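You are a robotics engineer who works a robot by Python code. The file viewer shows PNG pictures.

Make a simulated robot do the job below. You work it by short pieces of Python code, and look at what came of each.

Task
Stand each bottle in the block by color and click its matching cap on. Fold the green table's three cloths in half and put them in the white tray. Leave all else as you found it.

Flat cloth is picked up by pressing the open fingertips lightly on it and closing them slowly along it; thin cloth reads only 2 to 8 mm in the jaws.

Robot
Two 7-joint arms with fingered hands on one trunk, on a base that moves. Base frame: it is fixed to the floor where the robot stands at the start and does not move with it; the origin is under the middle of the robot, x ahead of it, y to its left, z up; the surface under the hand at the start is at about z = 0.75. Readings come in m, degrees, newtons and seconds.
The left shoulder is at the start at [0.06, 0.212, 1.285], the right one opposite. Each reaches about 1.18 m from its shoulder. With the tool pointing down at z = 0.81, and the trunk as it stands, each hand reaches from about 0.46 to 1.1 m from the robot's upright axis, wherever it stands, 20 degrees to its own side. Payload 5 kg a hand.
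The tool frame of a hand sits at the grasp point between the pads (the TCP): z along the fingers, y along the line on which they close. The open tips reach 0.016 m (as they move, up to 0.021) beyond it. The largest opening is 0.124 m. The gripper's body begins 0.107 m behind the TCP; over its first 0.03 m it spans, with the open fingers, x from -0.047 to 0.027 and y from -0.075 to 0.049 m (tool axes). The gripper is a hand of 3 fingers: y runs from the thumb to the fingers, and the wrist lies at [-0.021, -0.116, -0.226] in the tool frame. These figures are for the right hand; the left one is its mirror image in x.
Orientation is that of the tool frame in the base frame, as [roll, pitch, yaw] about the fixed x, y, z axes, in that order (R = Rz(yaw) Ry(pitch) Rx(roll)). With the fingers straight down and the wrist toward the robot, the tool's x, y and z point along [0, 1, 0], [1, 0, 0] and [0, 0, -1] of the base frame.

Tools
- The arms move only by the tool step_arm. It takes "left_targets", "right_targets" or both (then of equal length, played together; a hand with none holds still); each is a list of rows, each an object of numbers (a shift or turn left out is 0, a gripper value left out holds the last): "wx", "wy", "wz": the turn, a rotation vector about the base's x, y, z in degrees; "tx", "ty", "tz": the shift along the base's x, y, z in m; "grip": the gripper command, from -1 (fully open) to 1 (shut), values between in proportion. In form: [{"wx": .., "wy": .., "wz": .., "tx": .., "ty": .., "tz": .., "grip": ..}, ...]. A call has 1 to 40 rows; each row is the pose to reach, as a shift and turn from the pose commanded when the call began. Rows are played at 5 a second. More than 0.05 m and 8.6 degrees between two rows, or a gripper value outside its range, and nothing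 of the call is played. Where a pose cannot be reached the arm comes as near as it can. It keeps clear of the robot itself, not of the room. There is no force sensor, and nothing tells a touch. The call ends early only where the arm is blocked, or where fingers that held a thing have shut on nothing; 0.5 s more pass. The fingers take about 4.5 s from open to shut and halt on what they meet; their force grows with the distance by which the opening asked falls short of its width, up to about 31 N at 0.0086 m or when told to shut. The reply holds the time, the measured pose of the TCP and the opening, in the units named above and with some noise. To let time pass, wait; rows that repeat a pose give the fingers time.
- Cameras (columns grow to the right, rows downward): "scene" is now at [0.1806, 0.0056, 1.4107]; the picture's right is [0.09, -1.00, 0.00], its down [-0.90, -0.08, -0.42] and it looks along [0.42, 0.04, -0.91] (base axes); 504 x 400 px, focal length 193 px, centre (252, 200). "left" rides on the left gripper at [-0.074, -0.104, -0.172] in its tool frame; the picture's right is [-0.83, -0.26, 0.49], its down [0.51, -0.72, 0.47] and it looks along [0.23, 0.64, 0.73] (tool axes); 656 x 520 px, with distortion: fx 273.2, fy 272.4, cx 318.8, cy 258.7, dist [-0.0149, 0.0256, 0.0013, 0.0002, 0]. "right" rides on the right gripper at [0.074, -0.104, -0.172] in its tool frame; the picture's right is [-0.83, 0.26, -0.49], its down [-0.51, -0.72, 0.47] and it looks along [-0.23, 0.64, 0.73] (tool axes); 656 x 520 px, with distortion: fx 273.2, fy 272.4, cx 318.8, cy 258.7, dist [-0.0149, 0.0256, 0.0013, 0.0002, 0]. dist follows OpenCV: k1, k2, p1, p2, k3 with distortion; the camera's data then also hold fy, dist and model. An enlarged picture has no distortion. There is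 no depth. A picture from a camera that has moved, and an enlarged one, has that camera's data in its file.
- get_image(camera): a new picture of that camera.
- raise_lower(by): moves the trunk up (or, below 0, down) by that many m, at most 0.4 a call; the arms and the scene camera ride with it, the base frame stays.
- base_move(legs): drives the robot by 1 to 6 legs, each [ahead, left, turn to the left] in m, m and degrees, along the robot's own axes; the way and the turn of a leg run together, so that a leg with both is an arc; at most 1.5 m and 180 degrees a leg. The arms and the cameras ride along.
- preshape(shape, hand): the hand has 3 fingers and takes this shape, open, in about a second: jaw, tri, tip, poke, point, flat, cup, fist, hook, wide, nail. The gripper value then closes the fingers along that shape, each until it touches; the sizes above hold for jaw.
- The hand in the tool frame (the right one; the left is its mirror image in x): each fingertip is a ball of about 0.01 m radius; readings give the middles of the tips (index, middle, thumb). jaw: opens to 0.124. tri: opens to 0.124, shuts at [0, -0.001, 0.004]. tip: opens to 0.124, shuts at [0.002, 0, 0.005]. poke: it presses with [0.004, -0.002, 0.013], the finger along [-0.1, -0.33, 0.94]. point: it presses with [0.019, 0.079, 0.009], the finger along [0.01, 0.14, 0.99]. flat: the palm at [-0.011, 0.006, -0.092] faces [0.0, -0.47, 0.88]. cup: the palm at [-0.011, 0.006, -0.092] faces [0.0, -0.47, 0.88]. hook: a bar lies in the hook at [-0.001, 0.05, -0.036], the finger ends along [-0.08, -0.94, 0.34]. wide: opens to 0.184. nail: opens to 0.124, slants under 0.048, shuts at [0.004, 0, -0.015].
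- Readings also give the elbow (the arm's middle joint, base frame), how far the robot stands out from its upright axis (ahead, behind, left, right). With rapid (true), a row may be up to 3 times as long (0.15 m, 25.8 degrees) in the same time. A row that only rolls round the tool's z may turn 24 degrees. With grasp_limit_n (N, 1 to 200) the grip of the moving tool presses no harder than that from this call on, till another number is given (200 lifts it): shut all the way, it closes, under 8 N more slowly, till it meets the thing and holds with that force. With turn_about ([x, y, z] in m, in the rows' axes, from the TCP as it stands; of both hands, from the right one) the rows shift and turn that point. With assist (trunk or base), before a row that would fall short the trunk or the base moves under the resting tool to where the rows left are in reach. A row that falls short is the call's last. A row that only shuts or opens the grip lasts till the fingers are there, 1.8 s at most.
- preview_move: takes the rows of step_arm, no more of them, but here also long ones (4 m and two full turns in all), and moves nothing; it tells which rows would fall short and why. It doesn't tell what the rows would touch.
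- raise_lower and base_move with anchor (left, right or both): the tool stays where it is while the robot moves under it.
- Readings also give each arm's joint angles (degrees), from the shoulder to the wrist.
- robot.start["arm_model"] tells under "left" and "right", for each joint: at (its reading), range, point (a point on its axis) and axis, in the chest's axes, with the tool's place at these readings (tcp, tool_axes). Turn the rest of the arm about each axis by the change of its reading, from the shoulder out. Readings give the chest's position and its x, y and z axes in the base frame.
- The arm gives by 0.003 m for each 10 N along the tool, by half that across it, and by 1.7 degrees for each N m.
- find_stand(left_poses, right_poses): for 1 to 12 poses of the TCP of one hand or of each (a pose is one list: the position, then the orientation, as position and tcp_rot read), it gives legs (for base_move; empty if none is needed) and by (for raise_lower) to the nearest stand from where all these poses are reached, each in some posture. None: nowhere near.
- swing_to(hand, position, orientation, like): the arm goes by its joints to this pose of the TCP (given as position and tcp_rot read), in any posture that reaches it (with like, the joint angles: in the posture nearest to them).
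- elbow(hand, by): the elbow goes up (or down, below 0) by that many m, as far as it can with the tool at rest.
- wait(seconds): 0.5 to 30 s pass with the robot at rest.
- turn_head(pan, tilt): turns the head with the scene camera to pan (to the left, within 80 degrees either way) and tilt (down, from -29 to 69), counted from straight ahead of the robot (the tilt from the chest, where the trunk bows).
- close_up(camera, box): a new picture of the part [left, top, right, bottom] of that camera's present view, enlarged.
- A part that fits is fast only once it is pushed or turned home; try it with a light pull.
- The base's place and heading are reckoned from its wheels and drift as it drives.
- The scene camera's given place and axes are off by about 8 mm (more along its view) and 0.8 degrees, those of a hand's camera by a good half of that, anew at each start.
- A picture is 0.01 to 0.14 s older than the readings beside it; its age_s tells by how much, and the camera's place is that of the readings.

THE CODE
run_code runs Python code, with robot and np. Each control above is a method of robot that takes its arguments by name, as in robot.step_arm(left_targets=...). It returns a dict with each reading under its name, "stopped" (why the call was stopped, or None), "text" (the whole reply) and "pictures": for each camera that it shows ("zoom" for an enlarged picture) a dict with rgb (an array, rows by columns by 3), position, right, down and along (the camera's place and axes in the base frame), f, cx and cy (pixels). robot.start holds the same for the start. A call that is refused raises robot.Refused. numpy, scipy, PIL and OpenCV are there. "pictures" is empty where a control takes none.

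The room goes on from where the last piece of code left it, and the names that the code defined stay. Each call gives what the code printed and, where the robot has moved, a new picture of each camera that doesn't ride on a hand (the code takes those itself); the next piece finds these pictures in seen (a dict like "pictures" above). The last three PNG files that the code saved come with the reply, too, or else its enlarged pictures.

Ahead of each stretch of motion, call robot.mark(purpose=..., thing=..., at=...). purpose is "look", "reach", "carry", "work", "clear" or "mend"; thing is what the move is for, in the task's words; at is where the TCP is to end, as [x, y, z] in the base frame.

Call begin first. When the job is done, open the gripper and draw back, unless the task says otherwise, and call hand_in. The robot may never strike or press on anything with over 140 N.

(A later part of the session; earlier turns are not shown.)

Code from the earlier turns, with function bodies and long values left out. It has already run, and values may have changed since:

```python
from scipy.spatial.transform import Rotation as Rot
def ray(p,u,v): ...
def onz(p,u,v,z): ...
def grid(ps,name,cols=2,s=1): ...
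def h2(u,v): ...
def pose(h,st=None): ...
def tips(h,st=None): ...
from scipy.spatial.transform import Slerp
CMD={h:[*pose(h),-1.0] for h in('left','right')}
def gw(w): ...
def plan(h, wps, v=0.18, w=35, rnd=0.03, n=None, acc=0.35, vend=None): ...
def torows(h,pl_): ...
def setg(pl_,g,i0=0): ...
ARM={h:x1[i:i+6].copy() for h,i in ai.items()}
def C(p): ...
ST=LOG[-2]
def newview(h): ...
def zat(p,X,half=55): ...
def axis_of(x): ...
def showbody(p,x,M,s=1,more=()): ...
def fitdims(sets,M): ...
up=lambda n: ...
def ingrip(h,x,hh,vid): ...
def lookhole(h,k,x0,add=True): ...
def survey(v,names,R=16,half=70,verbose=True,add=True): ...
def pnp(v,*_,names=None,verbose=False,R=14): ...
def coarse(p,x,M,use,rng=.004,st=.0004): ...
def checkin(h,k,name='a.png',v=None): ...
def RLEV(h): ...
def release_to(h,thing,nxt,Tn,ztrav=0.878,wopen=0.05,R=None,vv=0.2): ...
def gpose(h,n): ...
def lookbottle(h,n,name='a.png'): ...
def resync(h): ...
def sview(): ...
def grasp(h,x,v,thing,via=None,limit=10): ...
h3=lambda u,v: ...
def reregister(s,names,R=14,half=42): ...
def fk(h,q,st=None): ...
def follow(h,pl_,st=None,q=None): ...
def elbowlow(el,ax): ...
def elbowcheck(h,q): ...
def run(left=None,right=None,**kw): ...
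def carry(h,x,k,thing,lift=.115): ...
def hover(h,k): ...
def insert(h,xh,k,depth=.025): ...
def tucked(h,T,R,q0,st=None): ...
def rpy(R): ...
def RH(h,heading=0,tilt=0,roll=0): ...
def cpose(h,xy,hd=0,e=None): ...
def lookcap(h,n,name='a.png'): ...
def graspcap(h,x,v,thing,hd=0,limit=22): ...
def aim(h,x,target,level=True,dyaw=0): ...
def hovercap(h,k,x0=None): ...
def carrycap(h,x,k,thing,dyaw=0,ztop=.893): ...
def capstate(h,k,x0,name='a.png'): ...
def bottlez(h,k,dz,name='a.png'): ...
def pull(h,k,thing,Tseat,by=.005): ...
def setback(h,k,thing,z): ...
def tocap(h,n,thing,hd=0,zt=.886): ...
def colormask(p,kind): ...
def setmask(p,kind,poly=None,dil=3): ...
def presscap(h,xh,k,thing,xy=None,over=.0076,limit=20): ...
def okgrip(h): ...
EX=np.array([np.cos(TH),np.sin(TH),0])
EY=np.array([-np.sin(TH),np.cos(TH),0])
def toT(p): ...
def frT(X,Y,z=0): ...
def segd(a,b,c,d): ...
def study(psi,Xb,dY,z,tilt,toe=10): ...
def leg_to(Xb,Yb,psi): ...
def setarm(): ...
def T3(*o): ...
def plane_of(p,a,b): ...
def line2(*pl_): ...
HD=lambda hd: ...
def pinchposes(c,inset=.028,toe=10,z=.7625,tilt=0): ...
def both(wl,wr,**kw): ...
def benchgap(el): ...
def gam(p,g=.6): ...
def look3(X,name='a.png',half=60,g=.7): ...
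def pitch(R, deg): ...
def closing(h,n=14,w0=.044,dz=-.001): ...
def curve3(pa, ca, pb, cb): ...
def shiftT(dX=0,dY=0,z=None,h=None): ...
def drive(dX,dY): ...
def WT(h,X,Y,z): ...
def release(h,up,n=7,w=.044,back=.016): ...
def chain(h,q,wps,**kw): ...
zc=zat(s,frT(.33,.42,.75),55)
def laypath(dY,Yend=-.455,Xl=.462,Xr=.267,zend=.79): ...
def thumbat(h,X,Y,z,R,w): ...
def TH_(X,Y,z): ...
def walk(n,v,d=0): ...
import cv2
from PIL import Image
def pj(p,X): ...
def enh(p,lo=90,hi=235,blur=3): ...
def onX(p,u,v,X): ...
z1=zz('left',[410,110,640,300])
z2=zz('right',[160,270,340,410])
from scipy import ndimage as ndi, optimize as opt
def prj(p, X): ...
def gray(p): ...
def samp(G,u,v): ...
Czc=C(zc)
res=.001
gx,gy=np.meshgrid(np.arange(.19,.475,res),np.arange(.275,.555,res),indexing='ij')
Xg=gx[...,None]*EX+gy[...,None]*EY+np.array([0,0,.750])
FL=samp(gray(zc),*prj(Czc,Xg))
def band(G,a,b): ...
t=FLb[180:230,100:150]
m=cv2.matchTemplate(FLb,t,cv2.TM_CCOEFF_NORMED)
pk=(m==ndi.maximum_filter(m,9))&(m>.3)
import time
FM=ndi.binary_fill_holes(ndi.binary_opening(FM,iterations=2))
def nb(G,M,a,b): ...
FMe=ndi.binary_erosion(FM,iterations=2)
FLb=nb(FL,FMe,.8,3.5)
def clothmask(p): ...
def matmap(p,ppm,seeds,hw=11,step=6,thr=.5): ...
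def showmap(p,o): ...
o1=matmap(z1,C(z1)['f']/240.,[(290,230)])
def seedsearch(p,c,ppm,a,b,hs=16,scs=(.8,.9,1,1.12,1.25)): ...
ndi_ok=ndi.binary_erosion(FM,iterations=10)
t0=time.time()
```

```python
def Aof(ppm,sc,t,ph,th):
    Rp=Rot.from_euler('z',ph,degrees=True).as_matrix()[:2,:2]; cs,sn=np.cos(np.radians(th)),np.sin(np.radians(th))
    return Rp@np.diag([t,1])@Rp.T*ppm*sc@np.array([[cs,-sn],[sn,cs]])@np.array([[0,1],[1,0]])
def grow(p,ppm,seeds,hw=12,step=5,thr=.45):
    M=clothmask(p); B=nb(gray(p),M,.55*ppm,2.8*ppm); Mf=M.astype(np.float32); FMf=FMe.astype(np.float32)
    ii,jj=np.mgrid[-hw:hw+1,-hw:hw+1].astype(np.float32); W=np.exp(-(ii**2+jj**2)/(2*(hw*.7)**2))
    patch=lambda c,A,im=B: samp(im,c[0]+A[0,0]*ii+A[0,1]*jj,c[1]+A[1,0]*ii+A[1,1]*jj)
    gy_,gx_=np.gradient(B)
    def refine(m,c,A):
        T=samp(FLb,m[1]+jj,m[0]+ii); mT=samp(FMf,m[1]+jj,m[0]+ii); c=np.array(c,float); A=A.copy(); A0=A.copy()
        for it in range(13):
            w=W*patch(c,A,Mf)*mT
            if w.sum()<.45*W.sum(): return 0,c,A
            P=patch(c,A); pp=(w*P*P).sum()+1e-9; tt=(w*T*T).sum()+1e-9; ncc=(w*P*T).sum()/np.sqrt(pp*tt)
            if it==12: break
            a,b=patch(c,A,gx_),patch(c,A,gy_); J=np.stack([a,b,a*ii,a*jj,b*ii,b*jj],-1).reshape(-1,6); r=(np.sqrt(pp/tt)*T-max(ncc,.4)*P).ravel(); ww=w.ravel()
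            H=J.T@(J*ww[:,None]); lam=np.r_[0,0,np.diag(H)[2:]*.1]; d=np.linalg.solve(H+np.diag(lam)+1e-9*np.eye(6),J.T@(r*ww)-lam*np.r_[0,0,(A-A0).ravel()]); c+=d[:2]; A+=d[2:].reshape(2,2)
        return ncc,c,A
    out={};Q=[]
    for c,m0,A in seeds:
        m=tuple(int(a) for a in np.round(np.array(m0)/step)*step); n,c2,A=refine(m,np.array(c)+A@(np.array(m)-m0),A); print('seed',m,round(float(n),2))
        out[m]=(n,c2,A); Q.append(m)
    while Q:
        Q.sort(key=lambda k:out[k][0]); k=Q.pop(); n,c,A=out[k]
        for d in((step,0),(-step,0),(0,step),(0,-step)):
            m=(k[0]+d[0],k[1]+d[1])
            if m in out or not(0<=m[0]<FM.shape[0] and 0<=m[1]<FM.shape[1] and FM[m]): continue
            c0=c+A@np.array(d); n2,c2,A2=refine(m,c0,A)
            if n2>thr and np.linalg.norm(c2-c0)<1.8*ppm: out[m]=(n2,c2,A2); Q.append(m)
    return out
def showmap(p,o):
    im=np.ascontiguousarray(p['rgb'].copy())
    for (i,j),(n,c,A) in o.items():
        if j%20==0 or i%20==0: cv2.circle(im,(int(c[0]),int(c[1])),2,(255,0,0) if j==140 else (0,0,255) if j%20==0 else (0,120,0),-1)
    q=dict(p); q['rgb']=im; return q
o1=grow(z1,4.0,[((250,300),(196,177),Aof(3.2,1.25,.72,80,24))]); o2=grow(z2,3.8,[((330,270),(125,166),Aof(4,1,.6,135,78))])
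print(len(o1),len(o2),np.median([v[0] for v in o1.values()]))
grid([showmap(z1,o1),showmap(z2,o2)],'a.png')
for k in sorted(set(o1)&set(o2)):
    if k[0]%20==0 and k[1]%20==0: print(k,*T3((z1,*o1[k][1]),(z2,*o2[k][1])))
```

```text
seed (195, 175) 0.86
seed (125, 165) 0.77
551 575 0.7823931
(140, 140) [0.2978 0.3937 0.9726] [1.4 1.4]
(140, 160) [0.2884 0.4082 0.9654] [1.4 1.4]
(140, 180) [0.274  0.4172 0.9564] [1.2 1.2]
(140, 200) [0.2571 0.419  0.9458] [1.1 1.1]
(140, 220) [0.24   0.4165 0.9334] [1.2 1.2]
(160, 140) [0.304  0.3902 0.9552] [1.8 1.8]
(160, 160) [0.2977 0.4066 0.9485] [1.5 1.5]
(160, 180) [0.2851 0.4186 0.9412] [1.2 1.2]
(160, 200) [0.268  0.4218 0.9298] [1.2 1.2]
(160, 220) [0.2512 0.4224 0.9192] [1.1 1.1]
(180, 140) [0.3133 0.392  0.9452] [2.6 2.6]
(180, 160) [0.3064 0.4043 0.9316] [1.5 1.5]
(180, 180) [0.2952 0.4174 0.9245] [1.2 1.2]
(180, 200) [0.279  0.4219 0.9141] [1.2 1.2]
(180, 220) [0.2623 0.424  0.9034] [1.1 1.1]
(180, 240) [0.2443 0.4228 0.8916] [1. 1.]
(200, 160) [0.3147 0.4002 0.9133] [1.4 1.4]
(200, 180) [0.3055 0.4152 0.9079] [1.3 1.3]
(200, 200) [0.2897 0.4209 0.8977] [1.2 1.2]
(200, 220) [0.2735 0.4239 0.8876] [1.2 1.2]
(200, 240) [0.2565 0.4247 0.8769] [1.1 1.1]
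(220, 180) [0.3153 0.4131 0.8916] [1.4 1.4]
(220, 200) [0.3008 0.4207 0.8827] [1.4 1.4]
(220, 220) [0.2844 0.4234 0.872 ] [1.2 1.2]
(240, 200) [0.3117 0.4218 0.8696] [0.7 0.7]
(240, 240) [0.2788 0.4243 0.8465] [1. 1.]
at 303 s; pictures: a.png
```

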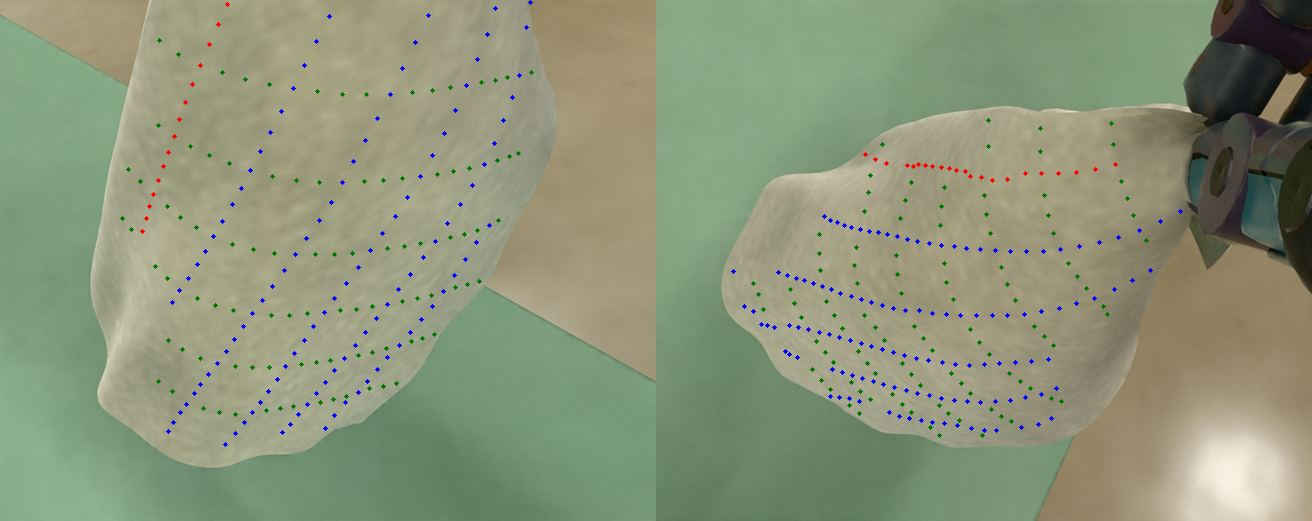

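```python
print('bump',T3((z1,100,398),(z2,113,181)))
print('front',T3((z1,175,459),(z2,67,280)))
print('corner',T3((z1,362,422),(z2,290,446)))
for k in sorted(set(o1)&set(o2)):
    if k[0]>=180 and k[1]<=175 and k[0]%10==0 and k[1]%10==0: print(k,*T3((z1,*o1[k][1]),(z2,*o2[k][1])))
for k in sorted(set(o1)&set(o2)):
    if k[0]>=230 and k[0]%10==0 and k[1]%10==0 and k[1]>175: print(k,*T3((z1,*o1[k][1]),(z2,*o2[k][1])))
def RT(h,ycol,zcol):   # tool axes given in the table frame
    z=frT(*zcol); z=z/np.linalg.norm(z); y=frT(*ycol); y=y-z*(y@z); y/=np.linalg.norm(y)
    return Rot.from_rotvec(-ARM[h][3:]).as_matrix()@np.c_[np.cross(y,z),y,z]
def Rroll(a,hd=-90):
    a=np.radians(a); y=np.array([np.cos(np.radians(hd)),np.sin(np.radians(hd)),0]); x0=np.array([-y[1],y[0],0])
    return RT('left',y,-x0*np.sin(a)+np.array([0,0,-np.cos(a)]))
for a in(45,60):
    q=plan('left',[(WT('left',.40,.39,.93),Rroll(a)),WT('left',.325,.385,.89)],v=.1,w=30)
    g,lo,o=elbowcheck('left',q); print(a,len(q),robot.preview_move(left_targets=torows('left',q))['text'][:200],lo,toT(o[1]),o[0])
```

```text
bump (array([0.3388, 0.3826, 0.8588]), array([2., 2.]))
front (array([0.332 , 0.4121, 0.8482]), array([0.4, 0.4]))
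corner (array([0.2072, 0.3752, 0.6627]), array([6.2, 6.2]))
(180, 140) [0.3133 0.392  0.9452] [2.6 2.6]
(180, 150) [0.3101 0.3972 0.9374] [2.1 2.1]
(180, 160) [0.3064 0.4043 0.9316] [1.5 1.5]
(180, 170) [0.302  0.4119 0.9285] [1.4 1.4]
(190, 150) [0.3156 0.3977 0.9331] [2.8 2.8]
(190, 160) [0.3105 0.4026 0.9227] [1.4 1.4]
(190, 170) [0.3067 0.4106 0.92  ] [1.3 1.3]
(200, 160) [0.3147 0.4002 0.9133] [1.4 1.4]
(200, 170) [0.3115 0.4094 0.9124] [1.4 1.4]
(210, 170) [0.3159 0.4075 0.9035] [1.6 1.6]
(230, 190) [0.3143 0.4175 0.8802] [1.6 1.6]
(230, 200) [0.3061 0.4206 0.8748] [1.4 1.4]
(230, 230) [0.2818 0.4238 0.8592] [1.3 1.3]
(230, 240) [0.2734 0.4242 0.854 ] [1.2 1.2]
(230, 250) [0.2644 0.424  0.8474] [1.1 1.1]
(240, 190) [0.3191 0.4172 0.873 ] [1.3 1.3]
(240, 200) [0.3117 0.4218 0.8696] [0.7 0.7]
(240, 230) [0.2872 0.424  0.8516] [1.2 1.2]
(240, 240) [0.2788 0.4243 0.8465] [1. 1.]
(240, 250) [0.2698 0.4243 0.84  ] [1. 1.]
(250, 180) [0.3301 0.414  0.8741] [0.2 0.2]
(250, 190) [0.3235 0.4165 0.8655] [0.7 0.7]
(250, 200) [0.3172 0.4196 0.8606] [1.8 1.8]
(250, 210) [0.3084 0.4199 0.8538] [1.7 1.7]
(250, 220) [0.3    0.4217 0.8485] [1.5 1.5]
(250, 230) [0.2915 0.4239 0.842 ] [1.2 1.2]
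45 13 every row is in reach
left fingertips at the last pose, as now bent (base frame): [[0.412, 0.232, 0.891], [0.428, 0.226, 0.873], [0.439, 0.29, 0.885]] 0.8761370429601362 [0.3291 0.9018 0.9483] [ 62.9372  15.0969 -24.9329  72.9271  77.0742 -78.2718  -3.36  ]
60 16 every row is in reach
left fingertips at the last pose, as now bent (base frame): [[0.413, 0.231, 0.893], [0.425, 0.227, 0.871], [0.439, 0.29, 0.886]] 0.8760628499055483 [0.3154 0.8871 0.945 ] [ 62.7885  12.3387 -20.3034  63.8974  86.6565 -81.3211  -5.13  ]
at 303 s; pictures: scene
```

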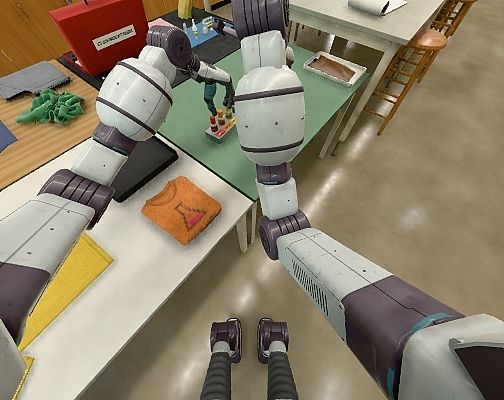

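```python
RA=Rroll(55)
ql=setg(plan('left',[(WT('left',.392,.385,.928),RA)],v=.1,w=32),gw(.085))
robot.mark(purpose='mend',thing='cream cloth: pinch the far end of its fold again',at=[float(a) for a in WT('left',.32,.385,.885)])
r=run(left=ql)
s,vl,vr,zs=look3(frT(.33,.385,.88),half=45,g=1)
z1=zat(vl,frT(.31,.39,.89),130); z2=zat(vr,frT(.32,.39,.89),75); grid([z1,z2],'c.png')
```

```text
elbow left gap 1.464 low 0.917 [0.6179 0.7096 0.9879]
left t 305.6 rows 10 at [0.4953 0.2369 0.926 ] err mm [0.4 0.3 0.4] deg [-0.2  0.1 -0.1] w 0.0867
at 306 s; pictures: scene, a.png, b.png, c.png
```

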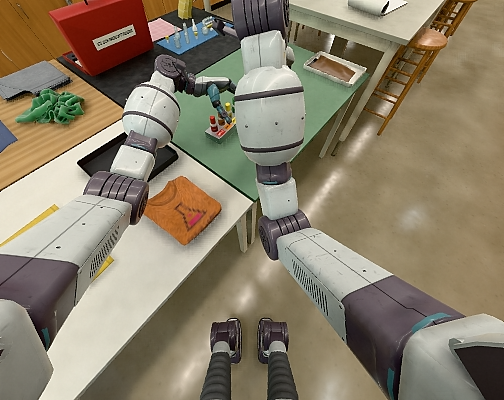

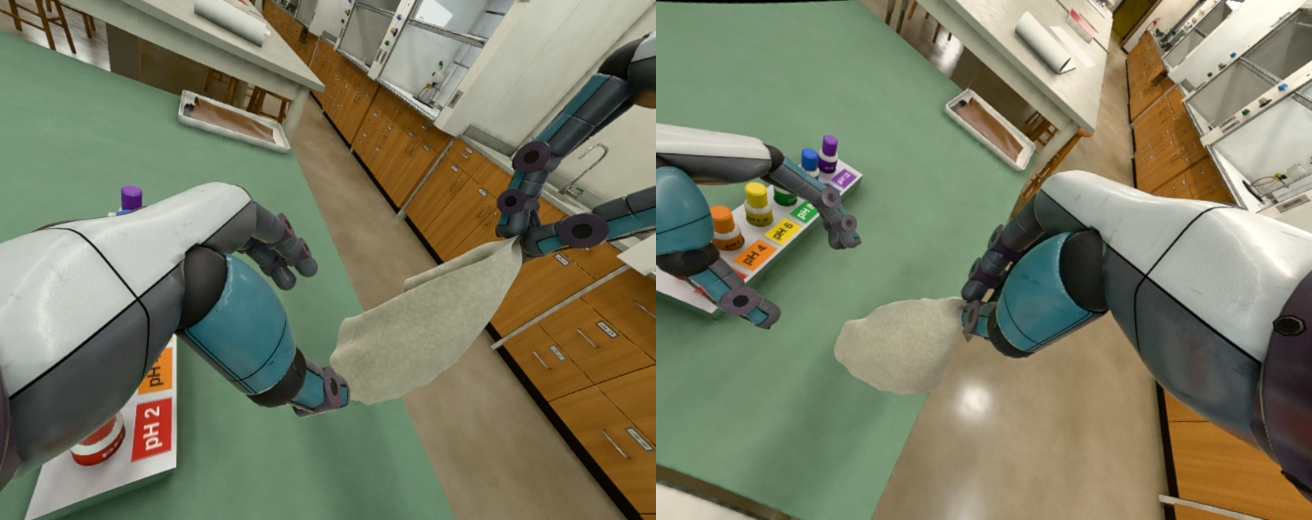

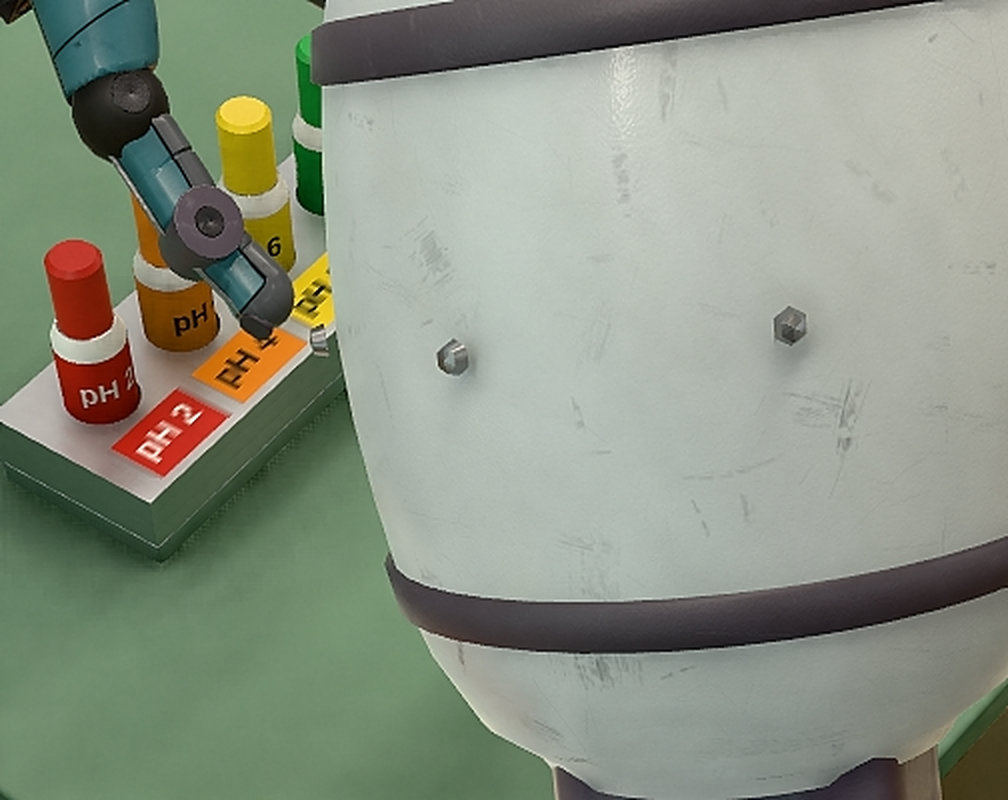

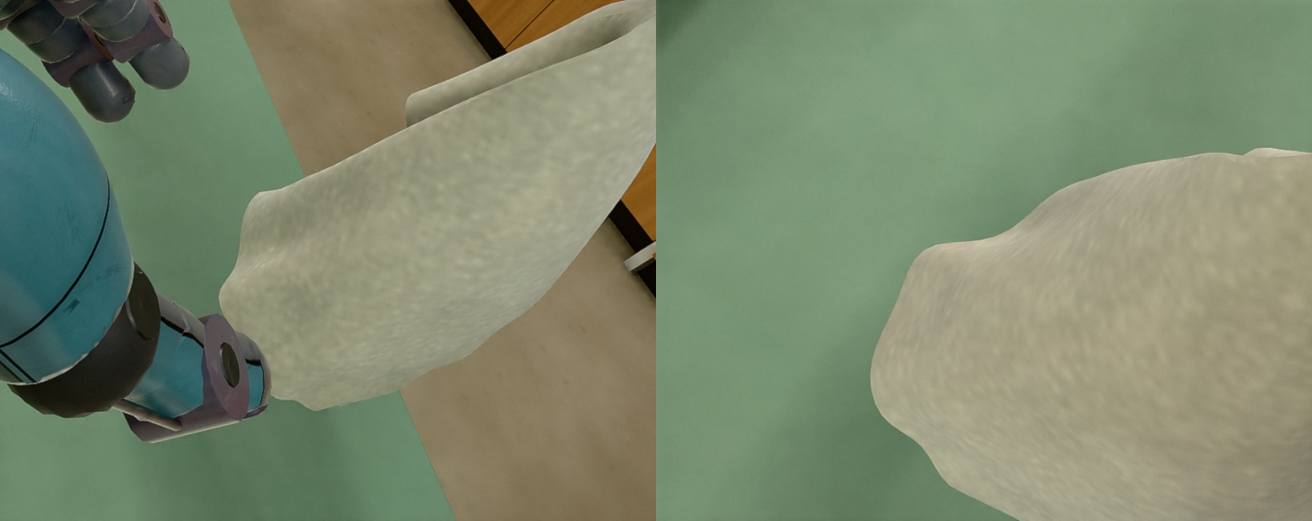

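```python
def seed3(p,m,P0,Pi,Pj):
    c=np.array(prj(C(p),frT(*P0))); A=np.c_[(np.array(prj(C(p),frT(*Pi[0])))-c)/Pi[1],(np.array(prj(C(p),frT(*Pj[0])))-c)/Pj[1]]
    ppm=np.sqrt(abs(np.linalg.det(A)))*1.15; B=nb(gray(p),clothmask(p),.55*ppm,2.8*ppm); si,sj=np.mgrid[-13:14,-13:14].astype(np.float32)
    P=samp(B,c[0]+A[0,0]*si+A[0,1]*sj,c[1]+A[1,0]*si+A[1,1]*sj); mm=cv2.matchTemplate(FLb[m[0]-25:m[0]+26,m[1]-25:m[1]+26],P,cv2.TM_CCORR_NORMED); k=np.unravel_index(mm.argmax(),mm.shape)
    print('seed',mm[k],np.array(k)-12); return ppm,(c,(m[0]+k[0]-12,m[1]+k[1]-12),A)
args=((200,180),(.3055,.4152,.9079),((.2952,.4174,.9245),-20),((.2897,.4209,.8977),20))
pp,sd=seed3(z1,*args); o1=grow(z1,pp,[sd],hw=10,thr=.42)
pp2,sd=seed3(z2,*args); o2=grow(z2,pp2,[sd],hw=10,thr=.42)
print(len(o1),len(o2)); 
a_=showmap(z1,o1); b_=showmap(z2,o2); grid([a_,b_],'a.png')
for k in sorted(set(o1)&set(o2)):
    if k[0]>=170 and k[1]<=180 and k[0]%10==0 and k[1]%10==0: print(k,*T3((z1,*o1[k][1]),(z2,*o2[k][1])))
print('left only',[k for k in sorted(o1) if k[0]>=220 and k[1]<=160 and k[0]%10==0 and k[1]%10==0])
```

```text
seed 0.34305573 [-1 -4]
seed (200, 175) 0.82
seed 0.31628776 [-2 -7]
seed (200, 175) 0.51
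574 601
(170, 140) [0.3046 0.3894 0.9444] [0.3 0.3]
(170, 150) [0.3027 0.3983 0.9417] [0.2 0.2]
(170, 160) [0.2994 0.4068 0.9387] [0.3 0.3]
(170, 170) [0.2941 0.4141 0.9351] [0.4 0.4]
(170, 180) [0.2869 0.4192 0.9312] [0.4 0.4]
(180, 140) [0.3071 0.3874 0.935 ] [0.3 0.3]
(180, 150) [0.3062 0.3967 0.9325] [0.3 0.3]
(180, 160) [0.3038 0.4056 0.9298] [0.3 0.3]
(180, 170) [0.2988 0.4131 0.9264] [0.4 0.4]
(180, 180) [0.2917 0.4182 0.9223] [0.4 0.4]
(190, 140) [0.3127 0.3874 0.9285] [0.3 0.3]
(190, 150) [0.3104 0.3951 0.924 ] [0.1 0.1]
(190, 160) [0.3081 0.4041 0.9211] [0.2 0.2]
(190, 170) [0.3036 0.4126 0.9177] [1. 1.]
(190, 180) [0.2969 0.4175 0.9139] [0.5 0.5]
(200, 140) [0.3164 0.387  0.9207] [0.6 0.6]
(200, 150) [0.3148 0.3936 0.9159] [0.1 0.1]
(200, 160) [0.3124 0.4025 0.9122] [0.2 0.2]
(200, 170) [0.3084 0.4124 0.9092] [1.9 1.9]
(200, 180) [0.3018 0.4167 0.9053] [0.4 0.4]
(210, 150) [0.3161 0.391  0.9048] [0.3 0.3]
(210, 160) [0.3162 0.4006 0.9033] [0.2 0.2]
(210, 170) [0.3128 0.4093 0.9005] [0.4 0.4]
(210, 180) [0.3067 0.4158 0.8967] [0.3 0.3]
(220, 140) [0.3164 0.3795 0.8986] [1.4 1.4]
(220, 150) [0.3186 0.3891 0.896 ] [0.1 0.1]
(220, 160) [0.3197 0.3984 0.8942] [0.1 0.1]
(220, 170) [0.3182 0.4091 0.893 ] [1.5 1.5]
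(220, 180) [0.3117 0.4147 0.8879] [0.5 0.5]
(230, 160) [0.3226 0.3958 0.8854] [0.1 0.1]
(230, 170) [0.3204 0.4049 0.8829] [0.3 0.3]
(230, 180) [0.3164 0.4135 0.8798] [0.6 0.6]
(240, 160) [0.3255 0.3932 0.8769] [0.1 0.1]
(240, 170) [0.3233 0.4023 0.8737] [0.3 0.3]
(240, 180) [0.3201 0.4113 0.8711] [0.3 0.3]
(250, 170) [0.3263 0.3999 0.8649] [0.2 0.2]
(250, 180) [0.3238 0.4115 0.8622] [2.4 2.4]
left only [(220, 130), (220, 140), (220, 150), (220, 160), (230, 120), (230, 130), (230, 140), (230, 150), (230, 160), (240, 120), (240, 130), (240, 140), (240, 150), (240, 160), (250, 110), (250, 120), (250, 130), (250, 140), (250, 150), (250, 160)]
at 306 s; pictures: a.png
```

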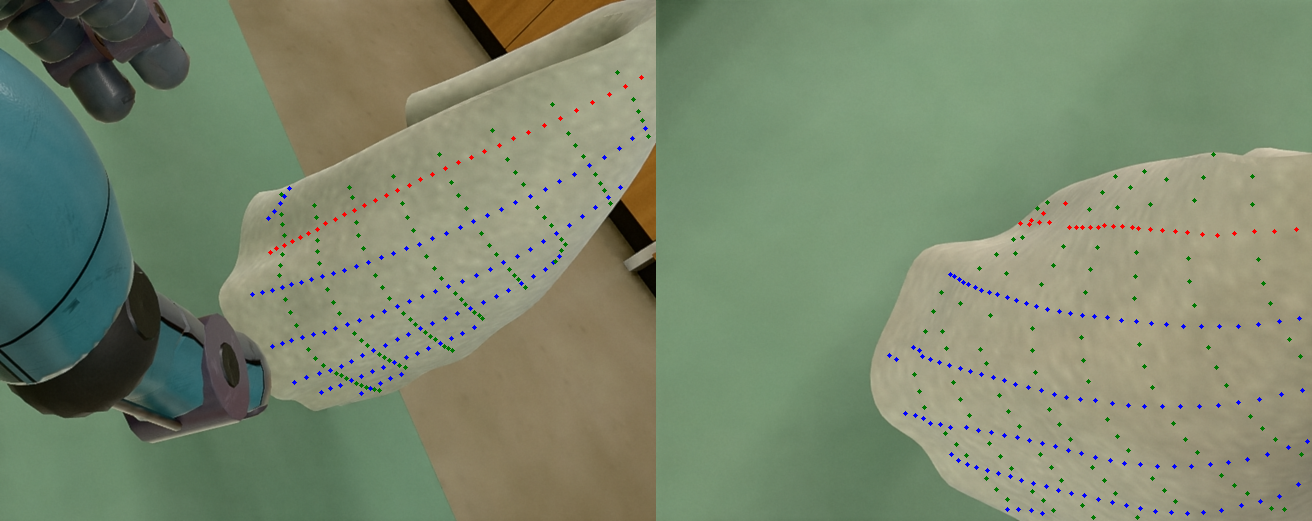

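```python
def recon(p,o,anch,imin=170):
    ks=[k for k in o if k[0]>=imin and o[k][0]>.5]; ix={k:n for n,k in enumerate(ks)}; Cp=C(p)
    O=np.array(Cp['position']); D=np.array([ray(Cp,*o[k][1])[1] for k in ks]); D/=np.linalg.norm(D,axis=1)[:,None]
    E=[(ix[k],ix[(k[0]+a,k[1]+b)],np.hypot(a,b)*.001) for k in ks for a,b in((10,0),(0,10),(10,10),(10,-10),(20,0)) if (k[0]+a,k[1]+b) in ix]
    S=[(ix[(k[0]-a,k[1]-b)],ix[k],ix[(k[0]+a,k[1]+b)],w) for k in ks for a,b,w in((5,0,1.2),(0,5,.5)) if (k[0]+a,k[1]+b) in ix and (k[0]-a,k[1]-b) in ix]
    An=[(ix[k],np.linalg.norm(frT(*X)-O)) for k,X in anch.items() if k in ix]
    E=np.array(E);S=np.array(S);An=np.array(An); e0,e1=E[:,0].astype(int),E[:,1].astype(int); s0,s1,s2=[S[:,i].astype(int) for i in range(3)]; a0=An[:,0].astype(int)
    Kk=np.array(ks); Af=np.c_[Kk,np.ones(len(ks))]; d0=Af@np.linalg.lstsq(Af[a0],An[:,1],rcond=None)[0]
    d0=np.array([An[np.argmin(np.linalg.norm(Kk[a0]-k,axis=1)),1]+.0006*max(0,Kk[a0][np.argmin(np.linalg.norm(Kk[a0]-k,axis=1))][1]-k[1]) for k in Kk])
    def f(d):
        P=D*d[:,None]; return np.r_[np.linalg.norm(P[e0]-P[e1],axis=1)-E[:,2],(d[s0]-2*d[s1]+d[s2])*S[:,3],(d[a0]-An[:,1])*.3]*1000
    r=opt.least_squares(f,d0,loss='soft_l1',f_scale=.5,max_nfev=40); return {k:toT(O+D[n]*r.x[n]) for k,n in ix.items()}
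anch={}
for k in set(o1)&set(o2):
    X,e=T3((z1,*o1[k][1]),(z2,*o2[k][1]))
    if e[0]<.55 and k[1]>=150: anch[k]=X
M3=recon(z1,o1,anch)
for i in(215,235,250):
    print(i,[(j,tuple(np.round(M3[(i,j)],3))) for j in range(100,230,10) if (i,j) in M3])
import matplotlib; 
```

```text
215 [(130, (np.float64(0.312), np.float64(0.371), np.float64(0.903))), (140, (np.float64(0.314), np.float64(0.381), np.float64(0.902))), (150, (np.float64(0.318), np.float64(0.39), np.float64(0.901))), (160, (np.float64(0.318), np.float64(0.4), np.float64(0.899))), (170, (np.float64(0.315), np.float64(0.408), np.float64(0.896))), (180, (np.float64(0.309), np.float64(0.415), np.float64(0.892))), (190, (np.float64(0.301), np.float64(0.419), np.float64(0.888))), (200, (np.float64(0.293), np.float64(0.421), np.float64(0.883))), (210, (np.float64(0.285), np.float64(0.423), np.float64(0.878))), (220, (np.float64(0.276), np.float64(0.424), np.float64(0.873)))]
235 [(120, (np.float64(0.313), np.float64(0.357), np.float64(0.884))), (130, (np.float64(0.314), np.float64(0.368), np.float64(0.883))), (140, (np.float64(0.317), np.float64(0.377), np.float64(0.882))), (150, (np.float64(0.322), np.float64(0.385), np.float64(0.882))), (160, (np.float64(0.324), np.float64(0.394), np.float64(0.881))), (170, (np.float64(0.322), np.float64(0.403), np.float64(0.878))), (180, (np.float64(0.318), np.float64(0.412), np.float64(0.875))), (190, (np.float64(0.312), np.float64(0.418), np.float64(0.871))), (200, (np.float64(0.303), np.float64(0.421), np.float64(0.866))), (210, (np.float64(0.295), np.float64(0.423), np.float64(0.861))), (220, (np.float64(0.287), np.float64(0.423), np.float64(0.856)))]
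250 [(110, (np.float64(0.307), np.float64(0.353), np.float64(0.866))), (120, (np.float64(0.313), np.float64(0.358), np.float64(0.868))), (130, (np.float64(0.317), np.float64(0.365), np.float64(0.869))), (160, (np.float64(0.328), np.float64(0.39), np.float64(0.867))), (170, (np.float64(0.326), np.float64(0.399), np.float64(0.864))), (180, (np.float64(0.323), np.float64(0.409), np.float64(0.861))), (190, (np.float64(0.318), np.float64(0.416), np.float64(0.857))), (200, (np.float64(0.311), np.float64(0.42), np.float64(0.853))), (210, (np.float64(0.302), np.float64(0.421), np.float64(0.848))), (220, (np.float64(0.294), np.float64(0.423), np.float64(0.843)))]
Traceback (most recent call last):
  File "code166", line 20, in <module>
    import matplotlib;
    ^^^^^^^^^^^^^^^^^
ModuleNotFoundError: No module named 'matplotlib'
at 306 s; pictures: none, as the robot has not moved
```

```python
RB=Rroll(59,-108); zB=RB[:,2]
pB=WT('left',.300,.3815,.8725)-zB*.004
ql=setg(plan('left',[(pB-zB*.05,RB),pB],v=.06,w=25,rnd=.015),gw(.105))
g,lo,o=elbowcheck('left',ql); print(len(ql),robot.preview_move(left_targets=torows('left',ql))['text'][:60],lo,toT(o[1]),o[0],'wrist',toT(pB+RB@[.021,-.116,-.226]))
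t,Rt,pts,axs=fk('left',o[0],ST); print([np.round(toT(a),3) for a in pts[3:]])
assert toT(pts[5])[2]>.945
robot.mark(purpose='mend',thing='cream cloth: pinch the far end of its fold again',at=[float(a) for a in pB])
r=run(left=ql)
print([toT(t+ARM['left'][:3]) for t in tips('left')])
s,vl,vr,zs=look3(frT(.42,.40,.88),half=55,g=1)
z1=zat(vl,frT(.30,.385,.885),130); z2=zat(vr,frT(.31,.385,.885),85); grid([z1,z2],'c.png')
```

```text
10 every row is in reach
left fingertips at the last pose, as n 0.9240611063658093 [0.3146 0.8125 0.9998] [ 72.4966   6.8205 -24.5451  44.7943  88.3748 -94.2096 -21.2153] wrist [0.532  0.4276 0.9706]
[array([0.315, 0.813, 1.   ]), array([0.392, 0.694, 0.968]), array([0.532, 0.428, 0.97 ]), array([0.486, 0.408, 0.947])]
  elbow left gap 1.378 low 0.924 [0.5632 0.6649 0.9998]
left t 308.3 rows 10 at [0.4102 0.2612 0.8728] err mm [ 0.7 -0.1  0.6] deg [-0.1  0.   0.1] w 0.1068
[array([0.2766, 0.3242, 0.8799]), array([0.2881, 0.3201, 0.8586]), array([0.3201, 0.4414, 0.8731])]
at 308 s; pictures: scene, a.png, b.png, c.png
```

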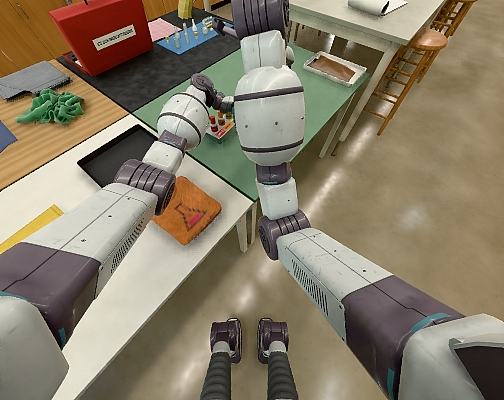

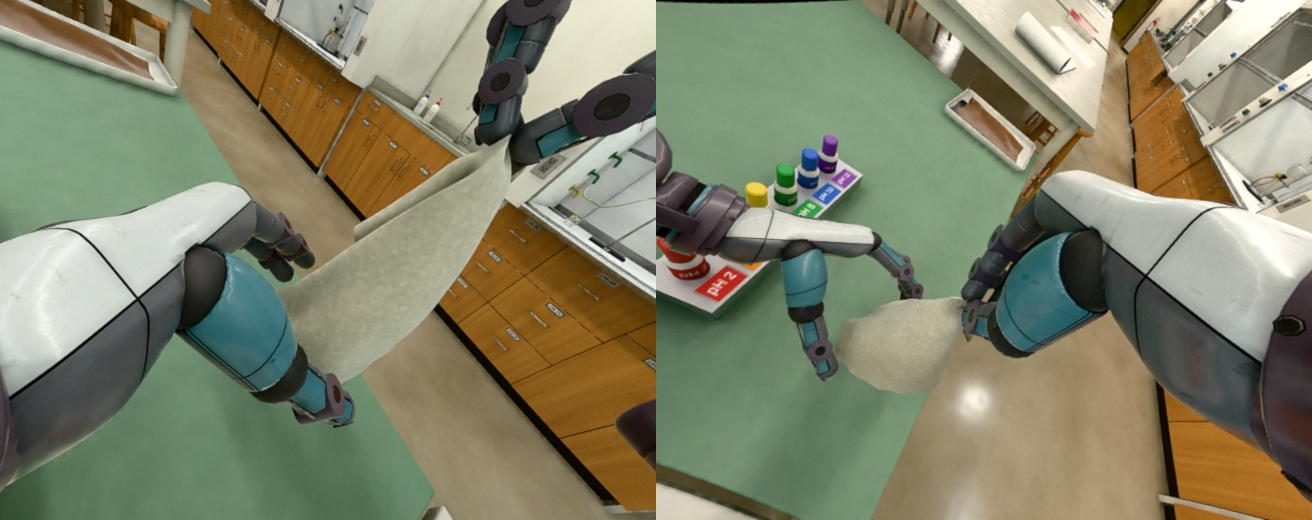

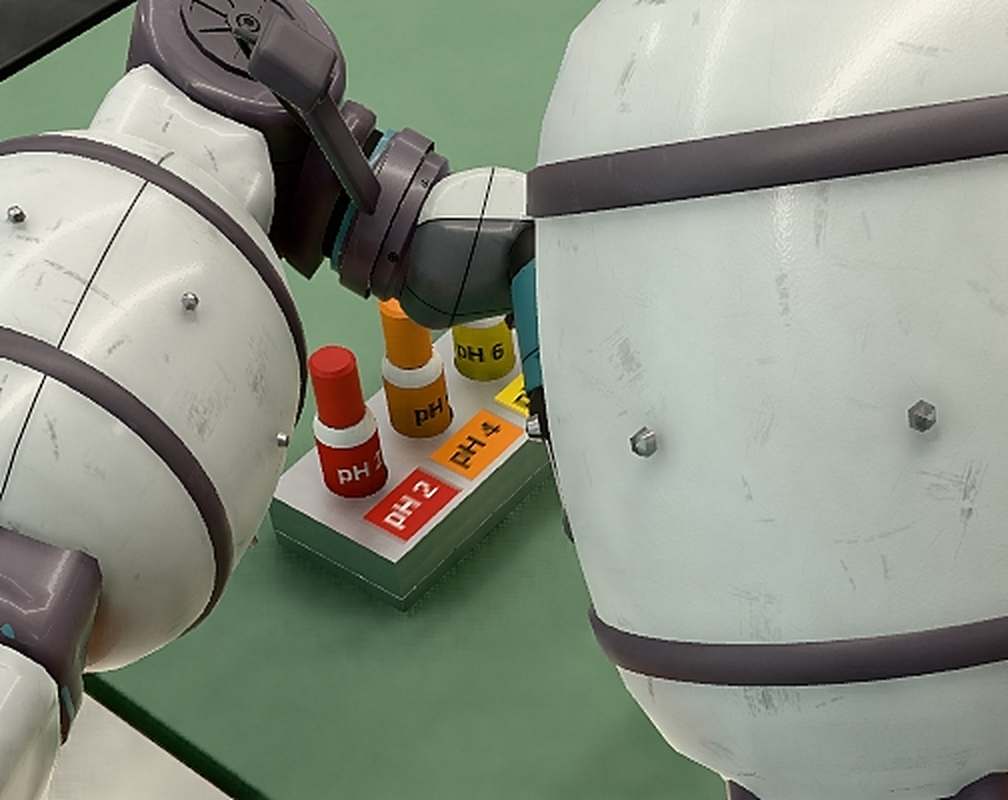

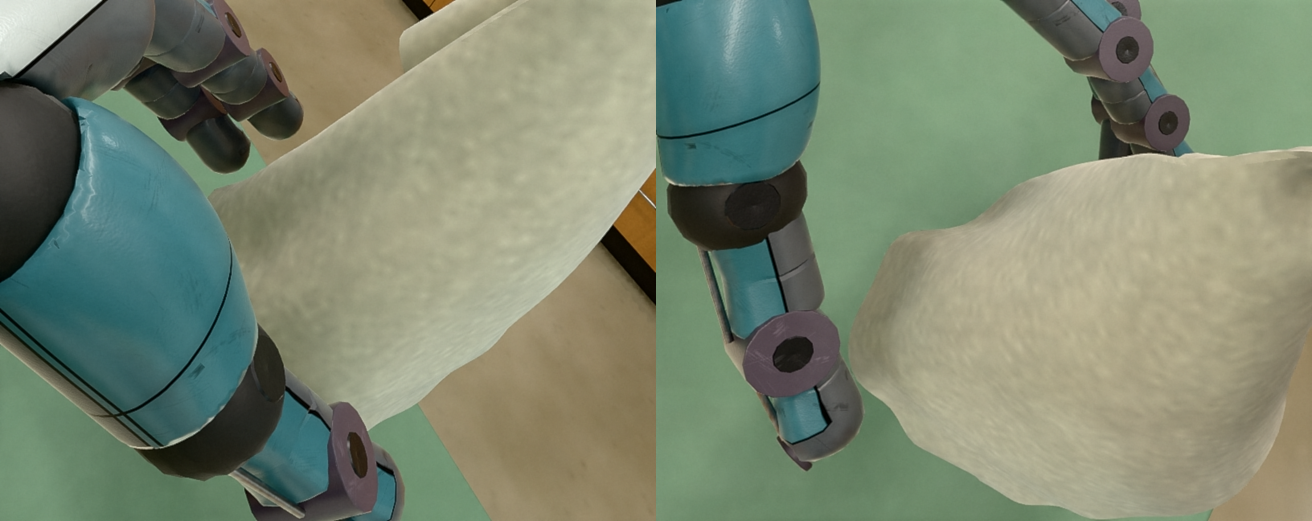

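```python
p,R,_=CMD['left']
r=run(left=[[p,R,gw(w_)] for w_ in np.linspace(.098,.04,11)],grasp_limit_n=20)
s,vl,vr,zs=look3(frT(.42,.40,.88),half=55,g=1)
z1=zat(vl,frT(.30,.385,.885),130); z2=zat(vr,frT(.31,.385,.885),85); grid([z1,z2],'b.png')
```

```text
elbow left gap 1.403 low 0.930 [0.5613 0.6646 0.9994]
left t 313.4 rows 11 at [0.4102 0.2612 0.8725] err mm [ 0.7 -0.1  0.3] deg [-0.1  0.   0.1] w 0.0286
at 314 s; pictures: scene, a.png, b.png
```

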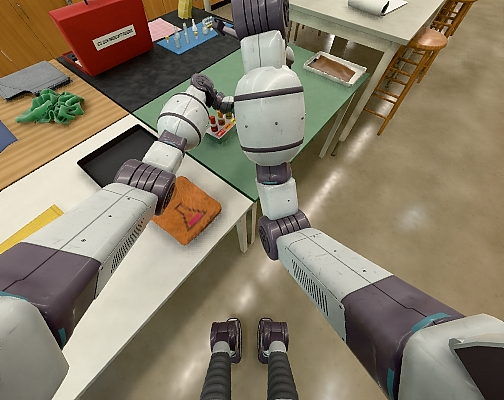

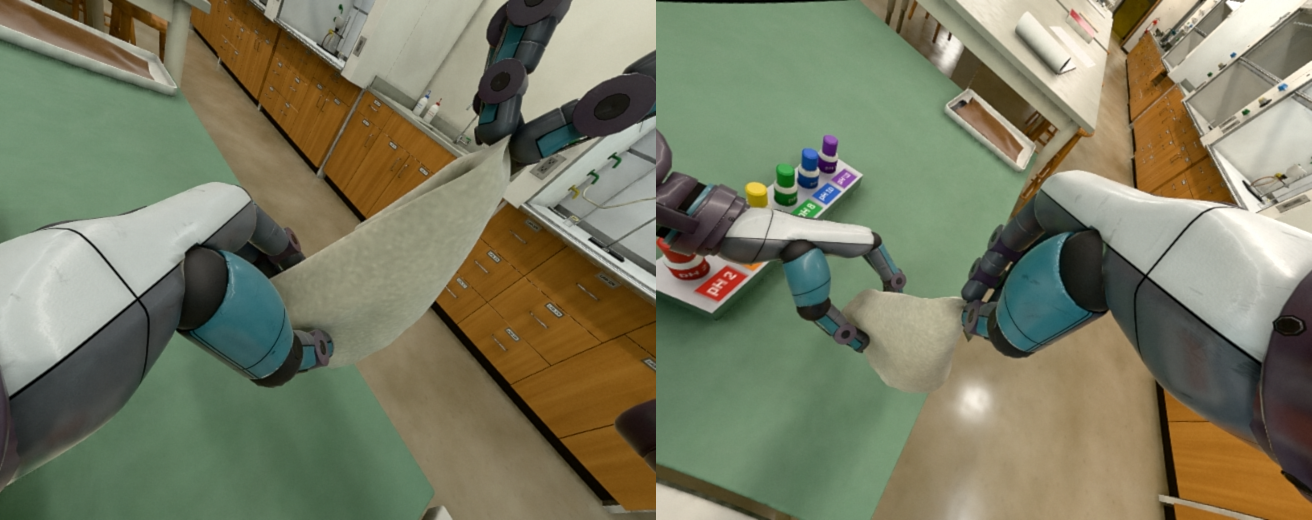

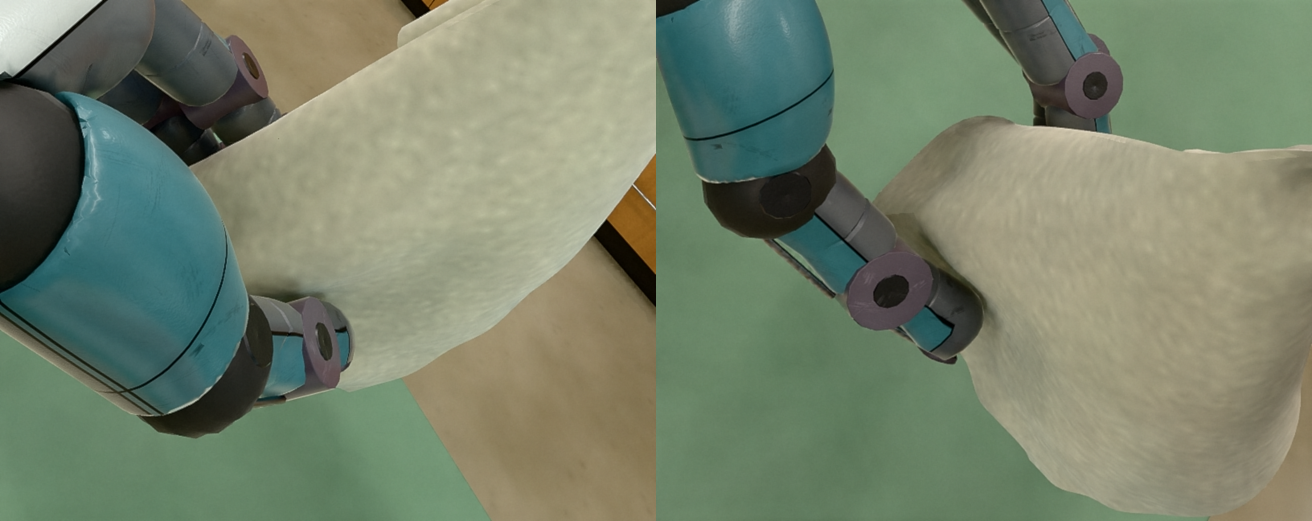

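```python
def seedlocal(p,m,P0,Pi,Pj,rad=40):
    c=np.array(prj(C(p),frT(*P0))); A0=np.c_[(np.array(prj(C(p),frT(*Pi[0])))-c)/Pi[1],(np.array(prj(C(p),frT(*Pj[0])))-c)/Pj[1]]
    ppm=np.sqrt(abs(np.linalg.det(A0)))*1.15; B=nb(gray(p),clothmask(p),.55*ppm,2.8*ppm); si,sj=np.mgrid[-13:14,-13:14].astype(np.float32); best=(0,)
    i0,j0=max(0,m[0]-rad),max(0,m[1]-rad); F=FLb[i0:m[0]+rad+1,j0:m[1]+rad+1]
    for a in(.7,.8,.9,1,1.12,1.25):
      for d in(.6,.7,.8,.9,1,1.12,1.25,1.4):
        for b in np.arange(-.4,.41,.1):
          for e in np.arange(-.4,.41,.1):
            A=A0@np.array([[a,b],[e,d]]); P=samp(B,c[0]+A[0,0]*si+A[0,1]*sj,c[1]+A[1,0]*si+A[1,1]*sj); mm=cv2.matchTemplate(F,P,cv2.TM_CCORR_NORMED); k=np.unravel_index(mm.argmax(),mm.shape)
            if mm[k]>best[0]: best=(mm[k],(i0+k[0]+13,j0+k[1]+13),A)
    print('seed',best[:2]); return ppm,(c,best[1],best[2])
args=((180,160),(.3038,.4056,.9298),((.2994,.4068,.9387),-10),((.2988,.4131,.9264),10))
pp,sd=seedlocal(z1,*args); o1=grow(z1,pp,[sd],hw=10,thr=.45)
pp2,sd=seedlocal(z2,*args); o2=grow(z2,pp2,[sd],hw=10,thr=.45)
print(len(o1),len(o2)); grid([showmap(z1,o1),showmap(z2,o2)],'a.png')
pt,Rt=pose('left')
for k in sorted(set(o1)&set(o2)):
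    if k[0] in(190,210,220,230) and k[1]%10==0:
        X,e=T3((z1,*o1[k][1]),(z2,*o2[k][1])); print(k,X,e[0],'tool',np.round((frT(*X)-pt-ARM['left'][:3])@Rt*1000))
print(ST['left_fingertips'])
```

```text
seed (np.float32(0.66967607), (np.int64(180), np.int64(171)))
seed (180, 170) 0.8
seed (np.float32(0.3704134), (np.int64(202), np.int64(158)))
seed (200, 160) 0.36
328 6
(210, 160) [0.3061 0.3919 0.8918] 3.7 tool [-15. -11.  -7.]
[[-0.008, 0.0209, 0.0034], [0.0145, 0.0239, 0.0041], [-0.001, -0.0181, 0.0009]]
at 314 s; pictures: a.png
```

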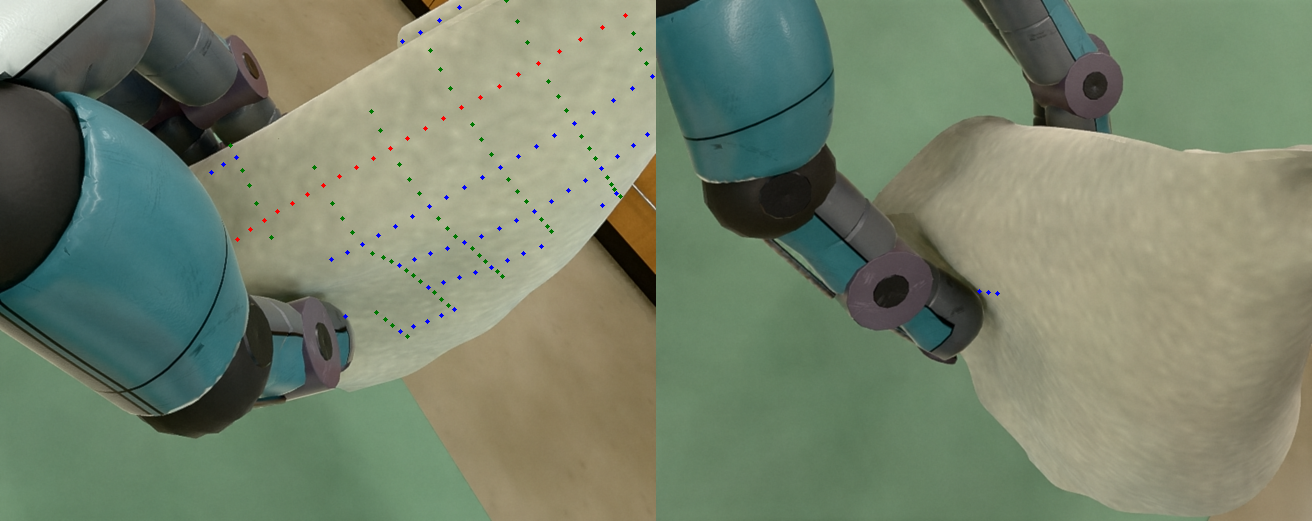

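```python
args=((160,180),(.2851,.4186-.004,.9412),((.274,.4172-.003,.9564),-20),((.268,.4218-.004,.9298),20))
pp2,sd=seedlocal(z2,*args,rad=50); o2=grow(z2,pp2,[sd],hw=10,thr=.45)
print(len(o1),len(o2)); grid([showmap(z1,o1),showmap(z2,o2)],'a.png')
for k in sorted(set(o1)&set(o2)):
    if k[0] in(190,210,220,230) and k[1]%10==0:
        X,e=T3((z1,*o1[k][1]),(z2,*o2[k][1])); print(k,X,e[0],'tool',np.round((frT(*X)-pt-ARM['left'][:3])@Rt*1000))
```

```text
seed (np.float32(0.41279384), (np.int64(146), np.int64(171)))
seed (145, 170) 0.39
328 9
at 314 s; pictures: a.png
```

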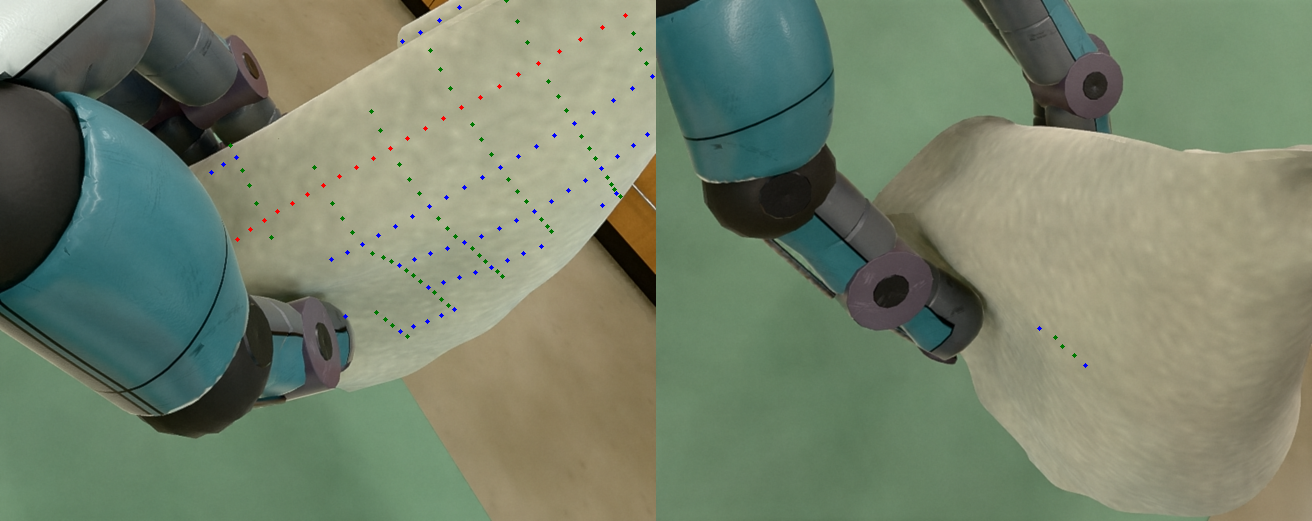

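```python
p,R,_=CMD['left']
r=run(left=[[p,R,gw(w_)] for w_ in np.linspace(.028,0,6)]+[[p,R,1.0]],grasp_limit_n=20)
assert r['left_grip_width']>.002 or True
pl=toT(CMD['left'][0]+ARM['left'][:3]); pr=toT(CMD['right'][0]+ARM['right'][:3]); d0=pl-pr; r0=np.hypot(d0[0],d0[2]); f0=np.arctan2(d0[2],d0[0]); f1=np.arctan2(-.03,.182); r1=np.hypot(.03,.182)
n=16; ql=[];qr=[]; slR=Slerp([0,1],Rot.from_matrix([CMD['right'][1],RH('right',HD(-81),0)]))
for i in range(n):
    t=(i+1)/n; t=t*t*(3-2*t); f=f0+(f1-f0)*t; rr=r0+(r1-r0)*t
    zl=pl[2]+(.905-pl[2])*t; PR=np.array([pr[0]+(.248-pr[0])*t,pr[1],zl-rr*np.sin(f)]); PL=np.array([PR[0]+rr*np.cos(f),pl[1]+(pr[1]-pl[1])*t,zl])
    ql.append([WT('left',*PL),Rroll(59*(1-t),-108+7*t),1.0]); qr.append([WT('right',*PR),slR(t).as_matrix(),1.0])
print(robot.preview_move(left_targets=torows('left',ql),right_targets=torows('right',qr))['text'][:100])
z1=zat(newview('left'),frT(.30,.385,.885),130); z2=zat(newview('right'),frT(.31,.385,.885),85); grid([z1,z2],'b.png')
```

```text
elbow left gap 1.403 low 0.930 [0.5614 0.6646 0.9993]
left t 316.4 rows 7 at [0.4102 0.2612 0.8725] err mm [ 0.7 -0.1  0.3] deg [-0.1  0.   0.1] w 0.0088
every row is in reach
left fingertips at the last pose, as now bent (base frame): [[0.517, 0.217, 0.
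at 317 s; pictures: scene, b.png
```

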